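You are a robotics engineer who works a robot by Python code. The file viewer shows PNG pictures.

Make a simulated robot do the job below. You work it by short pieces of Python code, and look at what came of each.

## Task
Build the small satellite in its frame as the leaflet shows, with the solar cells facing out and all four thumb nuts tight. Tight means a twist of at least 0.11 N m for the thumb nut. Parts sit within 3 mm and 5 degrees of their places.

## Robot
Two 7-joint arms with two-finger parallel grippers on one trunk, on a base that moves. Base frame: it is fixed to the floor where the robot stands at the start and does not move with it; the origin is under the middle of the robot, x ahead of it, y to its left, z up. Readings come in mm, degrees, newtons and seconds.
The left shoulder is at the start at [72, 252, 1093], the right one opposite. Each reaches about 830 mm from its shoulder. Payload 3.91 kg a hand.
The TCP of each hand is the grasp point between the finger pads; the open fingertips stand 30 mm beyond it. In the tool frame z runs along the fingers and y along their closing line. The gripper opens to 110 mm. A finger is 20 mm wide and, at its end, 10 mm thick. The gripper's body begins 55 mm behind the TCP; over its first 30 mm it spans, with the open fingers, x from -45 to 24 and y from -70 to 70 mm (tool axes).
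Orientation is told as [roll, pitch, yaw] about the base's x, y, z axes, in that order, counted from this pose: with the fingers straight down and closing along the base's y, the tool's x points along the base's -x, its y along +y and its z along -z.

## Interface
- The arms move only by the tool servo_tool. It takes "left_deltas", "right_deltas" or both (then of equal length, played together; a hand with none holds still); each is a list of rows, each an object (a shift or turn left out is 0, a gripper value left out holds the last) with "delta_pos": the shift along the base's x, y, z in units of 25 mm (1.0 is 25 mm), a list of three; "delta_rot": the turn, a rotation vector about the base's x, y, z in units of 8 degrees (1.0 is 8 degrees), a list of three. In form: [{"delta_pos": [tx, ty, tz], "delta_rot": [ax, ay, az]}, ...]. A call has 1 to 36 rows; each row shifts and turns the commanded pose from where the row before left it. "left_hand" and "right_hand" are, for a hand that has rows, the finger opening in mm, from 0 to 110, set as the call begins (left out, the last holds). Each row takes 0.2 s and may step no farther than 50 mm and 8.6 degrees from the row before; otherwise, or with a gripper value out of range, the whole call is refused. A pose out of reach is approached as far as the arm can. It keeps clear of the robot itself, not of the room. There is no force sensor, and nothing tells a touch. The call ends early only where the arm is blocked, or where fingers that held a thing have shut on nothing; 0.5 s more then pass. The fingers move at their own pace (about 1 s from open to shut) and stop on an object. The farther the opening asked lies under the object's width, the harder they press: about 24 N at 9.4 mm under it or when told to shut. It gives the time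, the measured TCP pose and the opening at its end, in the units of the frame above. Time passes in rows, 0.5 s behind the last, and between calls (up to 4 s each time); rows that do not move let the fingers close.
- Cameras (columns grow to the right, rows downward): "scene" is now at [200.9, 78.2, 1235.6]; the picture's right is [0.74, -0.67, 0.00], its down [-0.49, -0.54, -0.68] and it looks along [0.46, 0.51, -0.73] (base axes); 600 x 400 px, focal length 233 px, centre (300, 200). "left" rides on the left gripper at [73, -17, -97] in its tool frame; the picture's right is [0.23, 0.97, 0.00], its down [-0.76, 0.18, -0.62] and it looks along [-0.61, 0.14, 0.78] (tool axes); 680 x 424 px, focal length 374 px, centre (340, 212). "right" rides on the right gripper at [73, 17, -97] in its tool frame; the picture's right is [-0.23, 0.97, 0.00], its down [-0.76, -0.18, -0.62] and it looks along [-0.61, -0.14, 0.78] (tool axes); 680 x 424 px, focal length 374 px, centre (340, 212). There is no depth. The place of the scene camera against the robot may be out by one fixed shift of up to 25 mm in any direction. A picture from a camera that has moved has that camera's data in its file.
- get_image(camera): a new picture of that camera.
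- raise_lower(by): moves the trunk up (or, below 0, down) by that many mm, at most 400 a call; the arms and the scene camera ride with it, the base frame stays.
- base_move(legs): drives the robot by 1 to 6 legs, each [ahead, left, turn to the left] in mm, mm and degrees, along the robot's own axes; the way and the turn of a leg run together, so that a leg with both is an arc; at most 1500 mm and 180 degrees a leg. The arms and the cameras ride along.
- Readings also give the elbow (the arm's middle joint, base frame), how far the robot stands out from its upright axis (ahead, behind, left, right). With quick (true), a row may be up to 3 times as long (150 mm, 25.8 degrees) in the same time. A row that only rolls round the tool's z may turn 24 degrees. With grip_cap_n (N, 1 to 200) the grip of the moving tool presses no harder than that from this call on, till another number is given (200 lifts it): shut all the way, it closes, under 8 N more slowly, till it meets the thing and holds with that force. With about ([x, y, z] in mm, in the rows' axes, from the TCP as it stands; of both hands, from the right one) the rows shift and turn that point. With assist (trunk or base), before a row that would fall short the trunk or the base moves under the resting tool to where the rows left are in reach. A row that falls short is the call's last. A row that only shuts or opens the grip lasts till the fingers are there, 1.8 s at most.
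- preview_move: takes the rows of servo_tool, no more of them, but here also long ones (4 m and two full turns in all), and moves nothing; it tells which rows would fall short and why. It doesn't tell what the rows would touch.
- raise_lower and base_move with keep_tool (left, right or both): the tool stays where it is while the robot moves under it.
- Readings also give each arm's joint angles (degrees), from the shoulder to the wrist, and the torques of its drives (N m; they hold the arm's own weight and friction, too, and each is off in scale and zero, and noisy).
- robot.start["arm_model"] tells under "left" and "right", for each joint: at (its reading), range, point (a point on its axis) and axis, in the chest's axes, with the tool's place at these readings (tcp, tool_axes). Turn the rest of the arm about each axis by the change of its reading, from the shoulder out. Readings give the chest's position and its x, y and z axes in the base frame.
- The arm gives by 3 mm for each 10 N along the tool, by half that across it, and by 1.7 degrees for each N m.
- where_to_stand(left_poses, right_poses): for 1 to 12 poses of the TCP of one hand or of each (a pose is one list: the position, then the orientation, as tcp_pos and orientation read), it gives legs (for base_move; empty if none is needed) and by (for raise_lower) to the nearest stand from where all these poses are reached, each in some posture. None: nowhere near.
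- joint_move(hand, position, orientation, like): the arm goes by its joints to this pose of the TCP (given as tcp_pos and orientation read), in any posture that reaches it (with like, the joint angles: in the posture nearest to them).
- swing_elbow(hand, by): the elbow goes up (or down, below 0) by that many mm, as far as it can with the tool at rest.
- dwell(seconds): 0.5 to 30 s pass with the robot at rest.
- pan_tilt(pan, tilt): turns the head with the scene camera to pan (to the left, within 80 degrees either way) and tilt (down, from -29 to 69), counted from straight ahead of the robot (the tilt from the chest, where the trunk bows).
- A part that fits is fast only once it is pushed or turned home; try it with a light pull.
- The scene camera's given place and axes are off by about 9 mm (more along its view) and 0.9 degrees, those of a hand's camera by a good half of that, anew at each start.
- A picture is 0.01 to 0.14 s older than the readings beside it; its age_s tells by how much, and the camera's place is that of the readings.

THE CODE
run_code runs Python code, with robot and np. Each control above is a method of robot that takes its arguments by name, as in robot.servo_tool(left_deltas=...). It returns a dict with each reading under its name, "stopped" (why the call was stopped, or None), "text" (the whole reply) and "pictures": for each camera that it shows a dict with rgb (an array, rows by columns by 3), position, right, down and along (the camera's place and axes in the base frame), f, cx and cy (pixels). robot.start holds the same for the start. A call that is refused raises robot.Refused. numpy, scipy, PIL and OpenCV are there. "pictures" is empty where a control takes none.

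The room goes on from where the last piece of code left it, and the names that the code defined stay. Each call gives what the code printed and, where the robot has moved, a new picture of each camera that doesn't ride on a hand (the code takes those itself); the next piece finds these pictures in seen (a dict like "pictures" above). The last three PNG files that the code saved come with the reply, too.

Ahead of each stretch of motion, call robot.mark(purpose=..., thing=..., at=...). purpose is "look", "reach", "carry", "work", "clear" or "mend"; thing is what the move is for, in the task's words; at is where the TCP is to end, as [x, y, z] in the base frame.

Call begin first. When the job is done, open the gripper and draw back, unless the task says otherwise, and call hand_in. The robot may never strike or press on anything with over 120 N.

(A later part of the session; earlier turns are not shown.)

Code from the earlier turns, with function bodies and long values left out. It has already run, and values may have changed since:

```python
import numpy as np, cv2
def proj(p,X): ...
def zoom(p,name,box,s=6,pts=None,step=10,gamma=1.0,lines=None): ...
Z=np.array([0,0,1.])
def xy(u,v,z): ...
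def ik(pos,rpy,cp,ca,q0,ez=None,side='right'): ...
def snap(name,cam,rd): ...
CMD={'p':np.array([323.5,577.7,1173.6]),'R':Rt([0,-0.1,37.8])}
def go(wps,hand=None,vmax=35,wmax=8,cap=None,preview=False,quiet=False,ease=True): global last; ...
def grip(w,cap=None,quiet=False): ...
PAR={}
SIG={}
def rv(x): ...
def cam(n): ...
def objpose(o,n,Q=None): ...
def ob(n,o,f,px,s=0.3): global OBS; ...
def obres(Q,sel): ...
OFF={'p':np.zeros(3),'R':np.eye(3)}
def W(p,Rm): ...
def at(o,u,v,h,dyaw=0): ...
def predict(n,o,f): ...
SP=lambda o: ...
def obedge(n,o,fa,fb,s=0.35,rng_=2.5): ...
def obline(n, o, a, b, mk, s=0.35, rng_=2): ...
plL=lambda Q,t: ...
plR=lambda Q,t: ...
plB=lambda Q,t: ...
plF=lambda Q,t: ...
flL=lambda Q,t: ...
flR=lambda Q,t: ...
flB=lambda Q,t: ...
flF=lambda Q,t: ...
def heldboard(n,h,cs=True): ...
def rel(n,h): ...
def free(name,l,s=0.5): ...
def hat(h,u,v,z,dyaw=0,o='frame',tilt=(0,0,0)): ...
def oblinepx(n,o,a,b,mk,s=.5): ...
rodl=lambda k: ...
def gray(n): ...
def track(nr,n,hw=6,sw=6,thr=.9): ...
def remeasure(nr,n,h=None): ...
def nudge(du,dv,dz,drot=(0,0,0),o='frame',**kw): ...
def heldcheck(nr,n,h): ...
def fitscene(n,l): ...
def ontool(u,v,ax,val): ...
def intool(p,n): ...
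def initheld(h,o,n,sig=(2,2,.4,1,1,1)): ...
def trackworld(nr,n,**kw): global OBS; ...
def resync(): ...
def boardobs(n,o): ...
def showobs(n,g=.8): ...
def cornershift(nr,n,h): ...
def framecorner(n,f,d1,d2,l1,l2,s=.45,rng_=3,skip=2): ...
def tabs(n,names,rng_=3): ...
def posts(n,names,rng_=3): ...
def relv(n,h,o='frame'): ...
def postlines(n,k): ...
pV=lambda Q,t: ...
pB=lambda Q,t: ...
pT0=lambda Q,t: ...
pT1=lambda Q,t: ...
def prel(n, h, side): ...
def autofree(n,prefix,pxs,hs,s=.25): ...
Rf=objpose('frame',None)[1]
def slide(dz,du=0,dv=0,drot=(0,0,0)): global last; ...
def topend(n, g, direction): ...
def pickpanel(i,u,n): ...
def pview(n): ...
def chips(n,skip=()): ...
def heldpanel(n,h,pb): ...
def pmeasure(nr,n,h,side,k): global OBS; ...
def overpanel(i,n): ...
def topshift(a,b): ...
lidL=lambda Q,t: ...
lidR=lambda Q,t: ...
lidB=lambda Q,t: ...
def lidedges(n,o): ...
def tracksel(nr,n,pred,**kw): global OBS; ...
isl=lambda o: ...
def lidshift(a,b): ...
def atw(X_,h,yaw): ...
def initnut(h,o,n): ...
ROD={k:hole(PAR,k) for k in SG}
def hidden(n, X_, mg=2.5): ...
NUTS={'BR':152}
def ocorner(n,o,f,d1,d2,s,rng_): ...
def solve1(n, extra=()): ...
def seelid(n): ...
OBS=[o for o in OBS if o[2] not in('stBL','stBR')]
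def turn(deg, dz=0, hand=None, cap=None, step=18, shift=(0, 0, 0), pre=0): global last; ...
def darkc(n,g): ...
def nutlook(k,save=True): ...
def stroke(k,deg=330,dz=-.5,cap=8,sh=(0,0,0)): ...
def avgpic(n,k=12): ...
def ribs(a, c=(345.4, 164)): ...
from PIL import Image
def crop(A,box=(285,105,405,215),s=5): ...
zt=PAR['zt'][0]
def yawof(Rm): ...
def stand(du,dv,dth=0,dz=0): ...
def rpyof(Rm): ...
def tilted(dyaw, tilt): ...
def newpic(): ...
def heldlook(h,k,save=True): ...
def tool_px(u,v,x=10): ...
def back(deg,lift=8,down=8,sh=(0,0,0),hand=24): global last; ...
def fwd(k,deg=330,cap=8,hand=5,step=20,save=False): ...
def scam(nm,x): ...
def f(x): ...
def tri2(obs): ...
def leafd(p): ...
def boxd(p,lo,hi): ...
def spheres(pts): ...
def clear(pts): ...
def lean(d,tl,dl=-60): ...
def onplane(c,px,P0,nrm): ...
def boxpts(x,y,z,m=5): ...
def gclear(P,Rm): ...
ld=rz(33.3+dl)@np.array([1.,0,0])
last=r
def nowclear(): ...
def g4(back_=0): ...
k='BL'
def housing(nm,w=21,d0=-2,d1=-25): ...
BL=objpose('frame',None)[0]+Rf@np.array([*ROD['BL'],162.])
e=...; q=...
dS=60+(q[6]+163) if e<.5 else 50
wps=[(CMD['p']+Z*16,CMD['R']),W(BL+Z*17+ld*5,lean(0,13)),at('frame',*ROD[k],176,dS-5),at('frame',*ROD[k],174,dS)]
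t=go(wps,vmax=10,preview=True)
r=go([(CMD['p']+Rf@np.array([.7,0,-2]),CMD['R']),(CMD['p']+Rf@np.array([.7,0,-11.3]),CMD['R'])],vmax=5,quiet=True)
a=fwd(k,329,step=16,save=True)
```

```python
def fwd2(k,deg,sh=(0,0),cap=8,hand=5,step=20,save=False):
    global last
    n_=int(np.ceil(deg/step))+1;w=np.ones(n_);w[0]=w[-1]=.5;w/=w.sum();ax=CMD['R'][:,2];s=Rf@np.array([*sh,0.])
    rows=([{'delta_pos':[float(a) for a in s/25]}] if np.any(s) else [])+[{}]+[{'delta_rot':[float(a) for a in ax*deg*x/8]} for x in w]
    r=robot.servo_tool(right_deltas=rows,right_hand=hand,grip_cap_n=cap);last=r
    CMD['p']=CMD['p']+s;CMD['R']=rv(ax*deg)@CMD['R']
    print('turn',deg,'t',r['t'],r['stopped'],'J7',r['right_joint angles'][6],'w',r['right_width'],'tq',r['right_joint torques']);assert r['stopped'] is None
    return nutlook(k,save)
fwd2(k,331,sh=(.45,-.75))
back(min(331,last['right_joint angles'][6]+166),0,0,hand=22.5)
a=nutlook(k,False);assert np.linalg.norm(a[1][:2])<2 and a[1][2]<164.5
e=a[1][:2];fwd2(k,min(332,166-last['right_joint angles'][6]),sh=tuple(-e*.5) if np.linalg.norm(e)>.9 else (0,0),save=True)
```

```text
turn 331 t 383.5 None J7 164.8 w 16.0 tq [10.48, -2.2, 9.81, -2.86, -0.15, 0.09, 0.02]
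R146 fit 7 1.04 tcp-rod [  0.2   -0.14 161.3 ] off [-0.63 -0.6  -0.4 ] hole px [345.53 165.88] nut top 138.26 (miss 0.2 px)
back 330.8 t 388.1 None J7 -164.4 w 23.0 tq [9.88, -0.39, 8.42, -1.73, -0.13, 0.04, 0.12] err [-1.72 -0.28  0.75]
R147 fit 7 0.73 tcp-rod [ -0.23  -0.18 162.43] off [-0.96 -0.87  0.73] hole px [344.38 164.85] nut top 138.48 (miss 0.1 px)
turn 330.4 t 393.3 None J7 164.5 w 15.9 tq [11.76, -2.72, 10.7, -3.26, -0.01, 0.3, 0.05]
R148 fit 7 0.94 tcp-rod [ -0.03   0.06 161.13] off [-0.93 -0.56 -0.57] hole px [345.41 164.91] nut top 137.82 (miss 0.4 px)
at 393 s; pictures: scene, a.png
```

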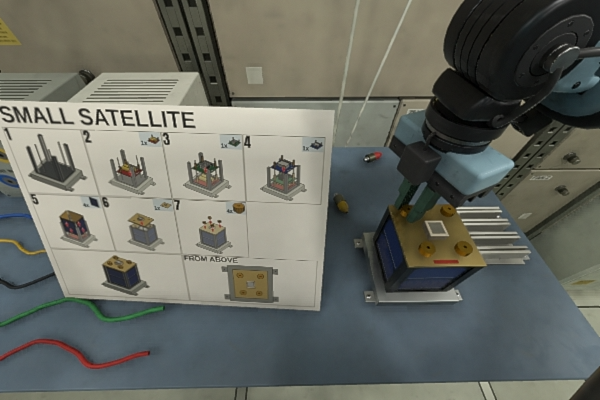

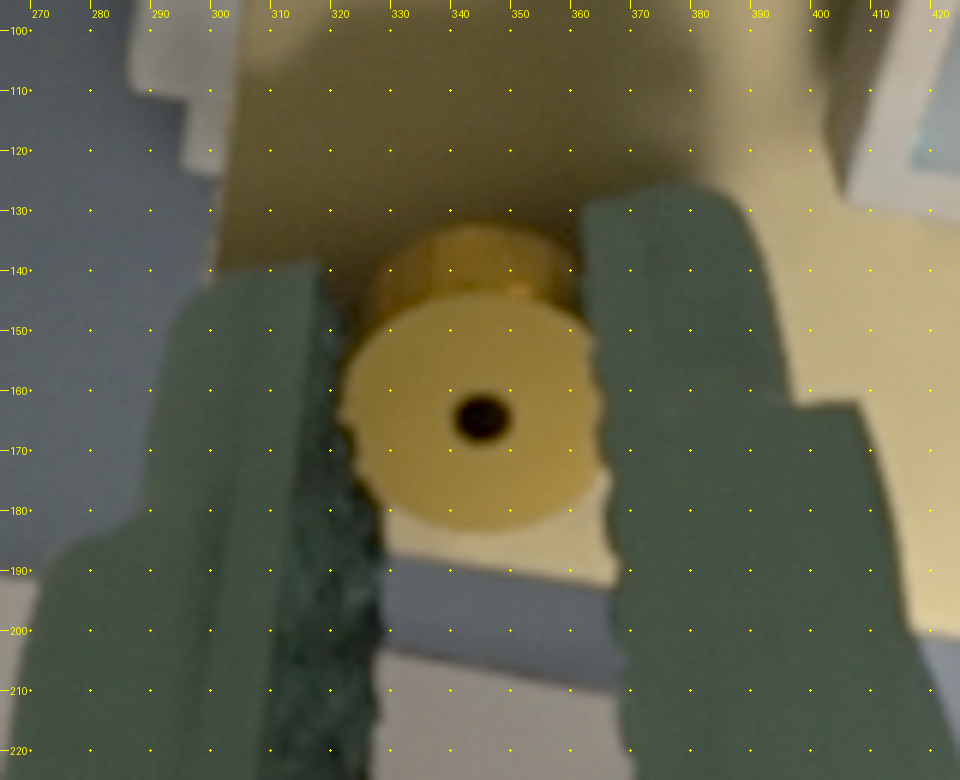

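```python
NUTS[k]=137.4
back(min(331,last['right_joint angles'][6]+166),0,0,hand=22.5)
a=nutlook(k,False);assert np.linalg.norm(a[1][:2])<2 and a[1][2]<164.5
e=a[1][:2];fwd2(k,235,sh=tuple(-e*.5) if np.linalg.norm(e)>.9 else (0,0),cap=200,hand=0,step=17)
BB=[avgpic(0,8)];ws=[last['right_width']];tq=[last['right_joint torques'][6]]
for dg in(23,23,23,22):
    r=turn(dg,0,step=6);BB.append(avgpic(0,8));ws.append(r['right_width']);tq.append(r['right_joint torques'][6])
    if max(tq)>=.25 and max(ws)-min(ws)>.6 and len(tq)>=3: break
a=nutlook(k,False)
Image.fromarray(np.hstack([crop(a,s=3) for a in BB])).save('a.png')
```

```text
back 330.5 t 397.6 None J7 -164.8 w 22.0 tq [10.65, -0.29, 9.03, -1.71, 0.07, 0.18, 0.12] err [-0.82 -1.78  0.75]
R149 fit 7 0.71 tcp-rod [ -0.09  -0.09 162.97] off [-0.9  -0.71  1.27] hole px [344.52 163.08] nut top 137.86 (miss 0.2 px)
turn 235 t 401.5 None J7 69.6 w 15.9 tq [10.25, -1.5, 9.65, -2.66, -0.15, 0.17, 0.25]
R150 fit 6 0.83 tcp-rod [  0.57   0.01 162.6 ] off [-0.4  -0.27  0.9 ] hole px [345.59 163.05] nut top 136.76 (miss 0.8 px)
turn 23 t 402.8 None J7 92.8 w 16.2 rot err [-0.06  0.08 -0.46] tq [10.36, -1.92, 9.62, -2.9, -0.26, 0.12, 0.1]
turn 23 t 404.5 None J7 115.2 w 16.5 rot err [ 0.1   0.03 -0.06] tq [8.56, -1.97, 7.74, -2.39, -0.14, -0.02, 0.1]
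turn 23 t 406.0 None J7 138.5 w 15.8 rot err [-0.06  0.31 -0.56] tq [9.68, -2.62, 8.62, -2.3, -0.01, 0.08, -0.01]
R151 fit 6 1.37 tcp-rod [  0.19   0.09 162.5 ] off [-0.76 -0.42  0.8 ] hole px [345.3  162.42] nut top 137.08 (miss 0.2 px)
at 406 s; pictures: scene, a.png
```

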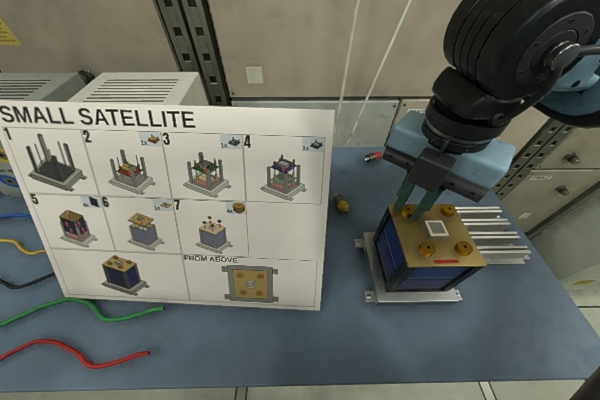

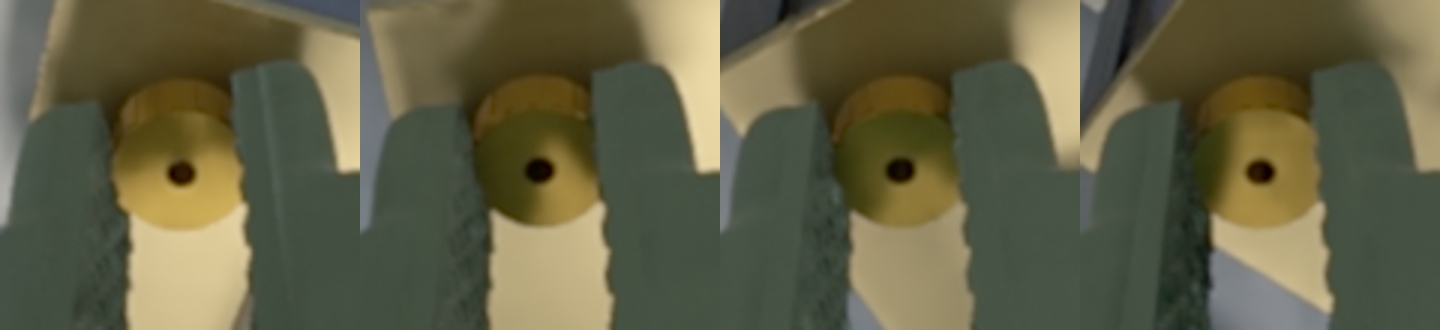

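```python
r=turn(10,0,step=2.5)
if r['right_joint torques'][6]<.24: r=turn(6,0,step=2)
```

```text
turn 10 t 407.2 None J7 148.1 w 15.4 rot err [-0.1   0.03 -0.26] tq [9.6, -1.85, 8.79, -2.34, -0.17, 0.07, 0.23]
turn 6 t 408.3 None J7 154.1 w 16.1 rot err [-0.01  0.22 -0.06] tq [9.77, -1.8, 8.68, -2.46, -0.1, 0.1, 0.31]
at 408 s; pictures: scene
```

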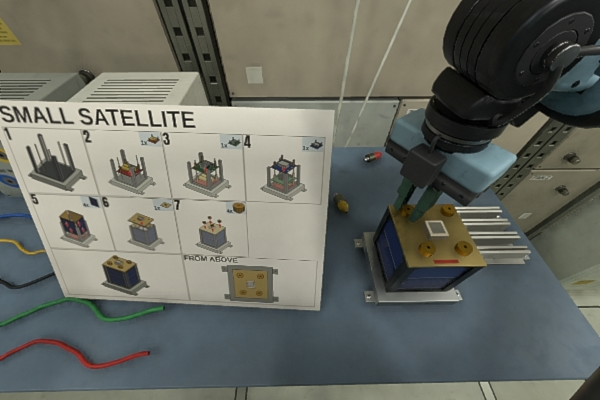

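```python
end=xy(650,-125,zt+265)
t=go([(CMD['p']+Z*30,CMD['R']),(end,CMD['R'])],vmax=25,preview=True);print(t);assert 'every row' in t
robot.mark(purpose="clear",thing="thumb nut",at=[float(a) for a in end])
r=grip(23,quiet=True);assert r['right_width']>20
r=go([(CMD['p']+Z*25,CMD['R'])],vmax=20,quiet=True)
r=go([(CMD['p']+Z*25,CMD['R']),(end,CMD['R'])],hand=100,vmax=28)
n=newpic();print(seelid(n))
Image.fromarray(avgpic(0,6).astype('uint8')).resize((1360,848),Image.BICUBIC).save('a.png')
p=snap('S25','scene',last);zoom(p,'b.png',(340,180,500,320),7,gamma=.7)
print(last['text'])
```

```text
every row is in reach
t 411.6 stopped None tcp [611.1, 250.0, 1084.3] uv [ 648.02 -126.56 1084.3 ] ori [0.0, -0.1, 156.1] w 99.5
  q [143.0, 80.8, -79.1, 121.5, -67.7, 115.7, 129.9] tq [8.32, -4.47, 8.86, -2.74, -0.22, 0.17, 0.13] elbow uv [ 536.75 -376.63 1128.3 ] chest [114.2, 194.1, 1102.3]
  extra {"right joints allow a turn about the tool's z of": [40.0, -300.0]}
  meas-cmd [-0.8  -2.39  1.05] rot [0.04, 0.09, -0.36]
(12, np.float64(3.1996280472223257))
t: 411.6
left_tcp_pos: [-124.5, 643.7, 1145.9]
left_orientation: [0.1, -0.1, 59.8]
left_width: 110.0
left_joint angles: [50.0, 120.0, 6.2, 115.1, 128.0, -100.5, 25.1]
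left_joint torques: [3.21, 11.09, 6.14, -3.89, -0.03, 0.1, 0.18]
left_elbow: [-354.6, 453.8, 1263.6]
right_tcp_pos: [611.1, 250.0, 1084.3]
right_orientation: [0.0, -0.1, 156.1]
right_width: 99.5
right_joint angles: [143.0, 80.8, -79.1, 121.5, -67.7, 115.7, 129.9]
right_joint torques: [8.32, -4.47, 8.86, -2.74, -0.22, 0.17, 0.13]
right_elbow: [655.4, -20.1, 1128.3]
right joints allow a turn about the tool's z of: [40.0, -300.0]
trunk travel left (down, up): [-357.0, 157.0]
robot x, y, heading: [85.4, 145.7, 60.0]
stands out: [419.0, 305.0, 617.0, 645.0]
chest position: [114.2, 194.1, 1102.3]
chest axes: [[0.4347, 0.7461, -0.5043], [-0.864, 0.5035, 0.0001], [0.2539, 0.4357, 0.8635]]
head pan, tilt: [-28.0, 50.1]
at 412 s; pictures: scene, a.png, b.png
```

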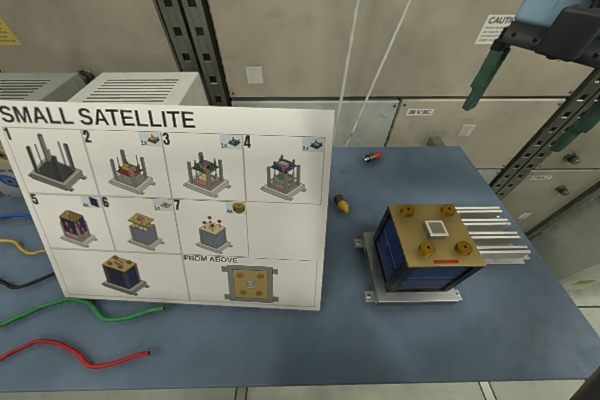

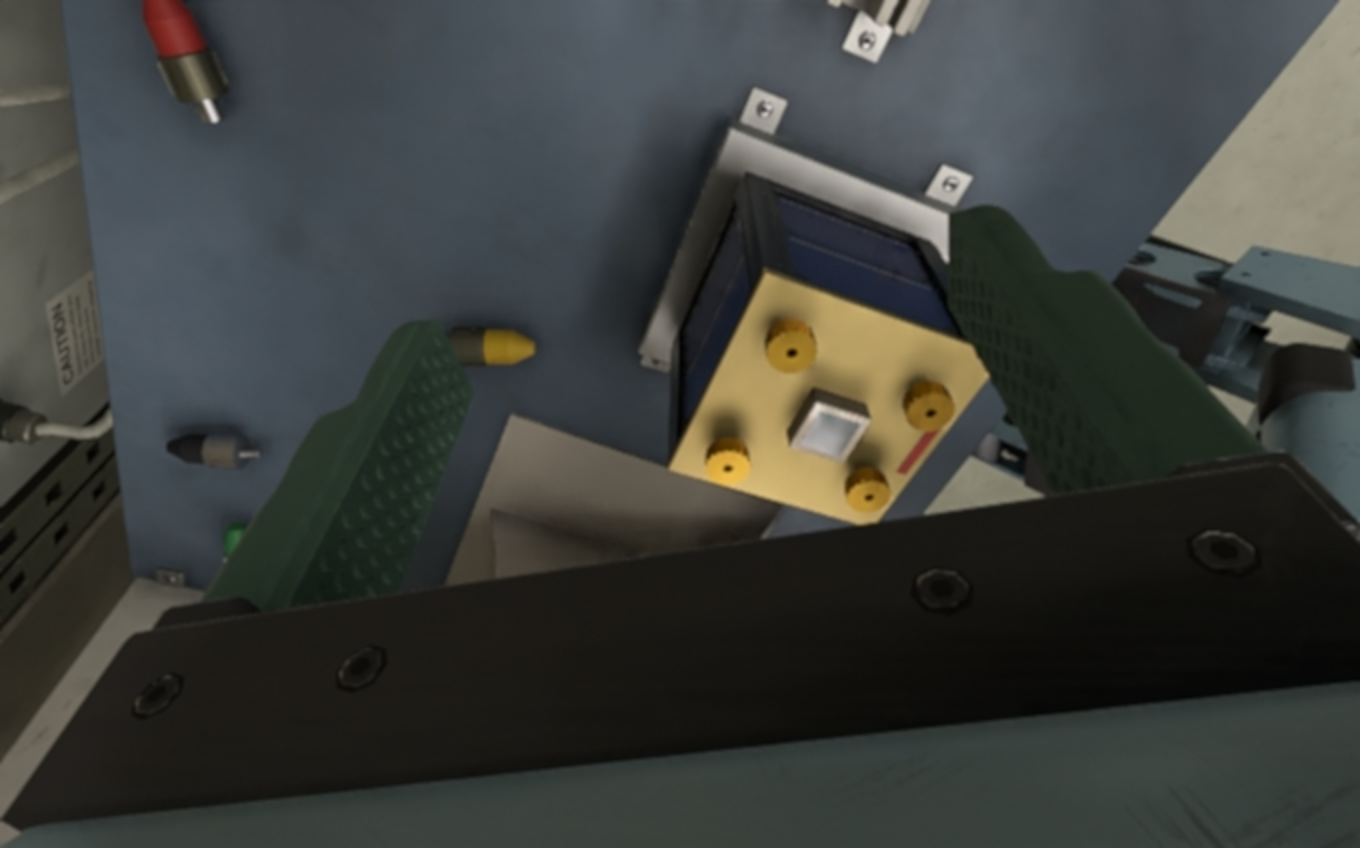

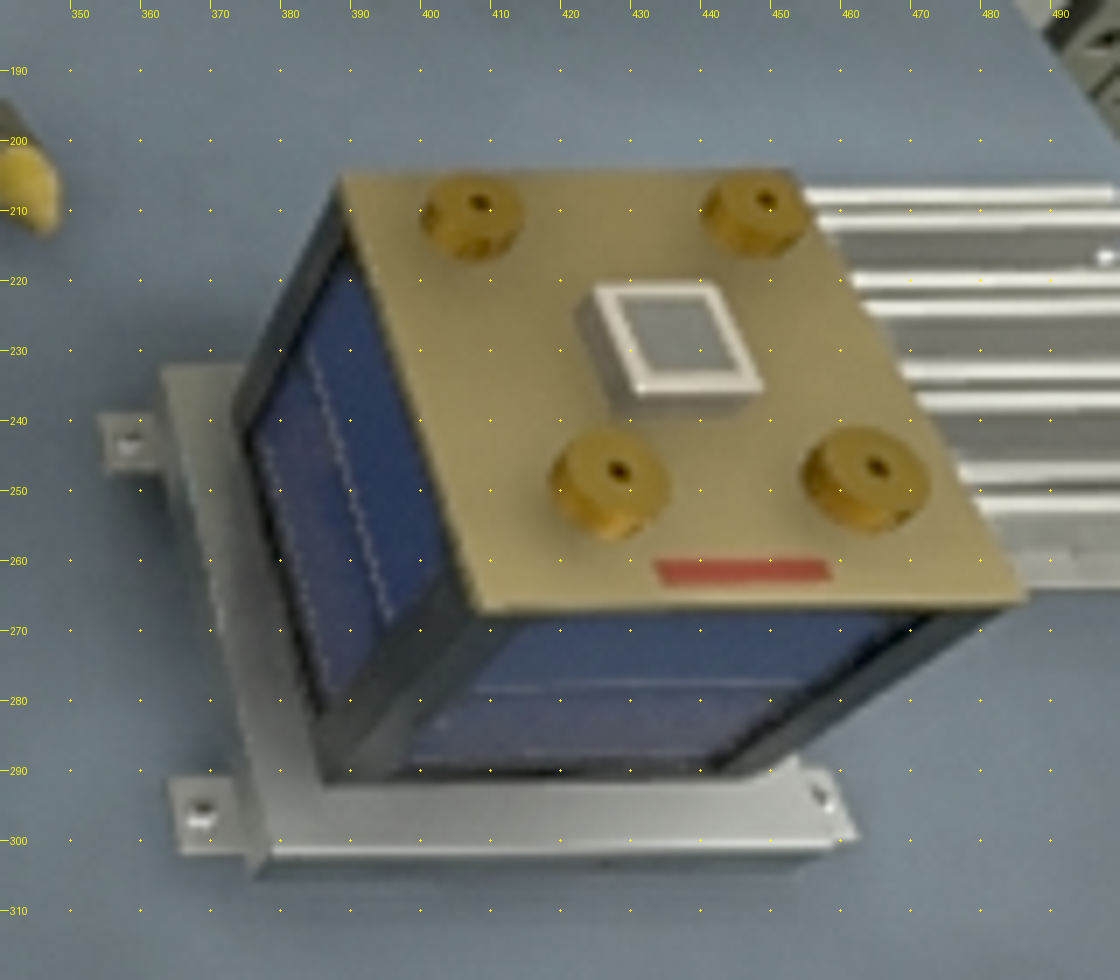

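```python
c=cam(n);tf=objpose('frame',None)[0]
for kk,px in[('BR',(395.5,176.2)),('FR',(465,206)),('FL',(434.5,248.5)),('BL',(364,234))]:
    px=darkc(n,px);hs_=np.arange(130,145,.05);e=np.linalg.norm(proj(c,tf+np.array([[*ROD[kk],z] for z in hs_])@Rf.T)-px,axis=1);print(kk,round(hs_[e.argmin()],2),round(e.min(),2))
print([predict(n,'lidF','lc'+a) for a in('BR','BL')])
```

```text
BR 136.15 0.79
FR 130.0 1.51
FL 130.0 1.88
BL 130.0 2.23
[array([383.47, 137.39]), array([334.68, 235.98])]
at 412 s; pictures: none, as the robot has not moved
```

```python
OBS[:]=[o for o in OBS if o[0]!=n];PAR['T'+n]=np.zeros(6);SIG['T'+n]=np.array([2,2,2,.3,.3,.3])
ob(n,'lidF','lcBR',np.array([383,134.5]),1.0);ob(n,'lidF','lcBL',np.array([335,234.]),1.0);solve1(n)
print(seelid(n));sel=[o for o in OBS if o[0]==n];rs=obres(PAR,sel)
bad=[id(o) for o,e in zip(sel,rs) if np.linalg.norm(e)>3];print([(o[2],(e*o[4]).round(1).tolist()) for o,e in zip(sel,rs)])
OBS[:]=[o for o in OBS if id(o) not in bad];print(solve1(n),PAR['T'+n])
c=cam(n)
for kk,px in[('BR',(395.5,176.2)),('FR',(465,206)),('FL',(434.5,248.5)),('BL',(364,234))]:
    px=darkc(n,px);hs_=np.arange(125,150,.05);e=np.linalg.norm(proj(c,tf+np.array([[*ROD[kk],z] for z in hs_])@Rf.T)-px,axis=1);print(kk,px,round(hs_[e.argmin()],2),round(e.min(),2))
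```

```text
(9, np.float64(0.42833791908735735))
[('paFR', [-0.0, 0.1]), ('tabFRb', [-0.2, 0.0]), ('lcBL', [0.2, 0.1]), ('plBL', [0.6, 0.1]), ('tabBLb', [0.2, -0.4]), ('lcBR', [0.3, 0.4]), ('plBR', [-0.5, -0.1]), ('tabBRf', [0.3, 0.0]), ('tabBRb', [-0.2, -0.2])]
0.4283380357359237 [-1.26  0.82  0.37 -0.18 -0.16  0.1 ]
BR [395.93 176.53] 137.75 0.46
FR [463.81 200.27] 129.55 0.74
FL [433.84 241.77] 129.0 1.08
BL [363.11 227.32] 128.75 0.58
at 412 s; pictures: none, as the robot has not moved
```

```python
A=avgpic(0,8)[...,0]
for kk,px in[('BR',(395.5,176.2)),('FR',(465,206)),('FL',(434.5,248.5)),('BL',(364,234))]:
    x0,y0=int(round(px[0]))-4,int(round(px[1]))-4;sub=A[y0:y0+8,x0:x0+8];w=np.clip((sub.max()+sub.min())/2-sub,0,None);jj,ii=np.mgrid[:8,:8]
    px=np.array([x0+.5+(w*ii).sum()/w.sum(),y0+.5+(w*jj).sum()/w.sum()])
    e=np.linalg.norm(proj(c,tf+np.array([[*ROD[kk],z] for z in hs_])@Rf.T)-px,axis=1);print(kk,px,round(hs_[e.argmin()],2),round(e.min(),2))
```

```text
BR [395.98 176.51] 137.75 0.4
FR [465.52 206.67] 137.4 0.2
FL [434.71 248.76] 137.3 0.06
BL [364.04 234.33] 137.6 0.12
at 412 s; pictures: none, as the robot has not moved
```

Request:
hand_in()

```text
Handed in.
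```

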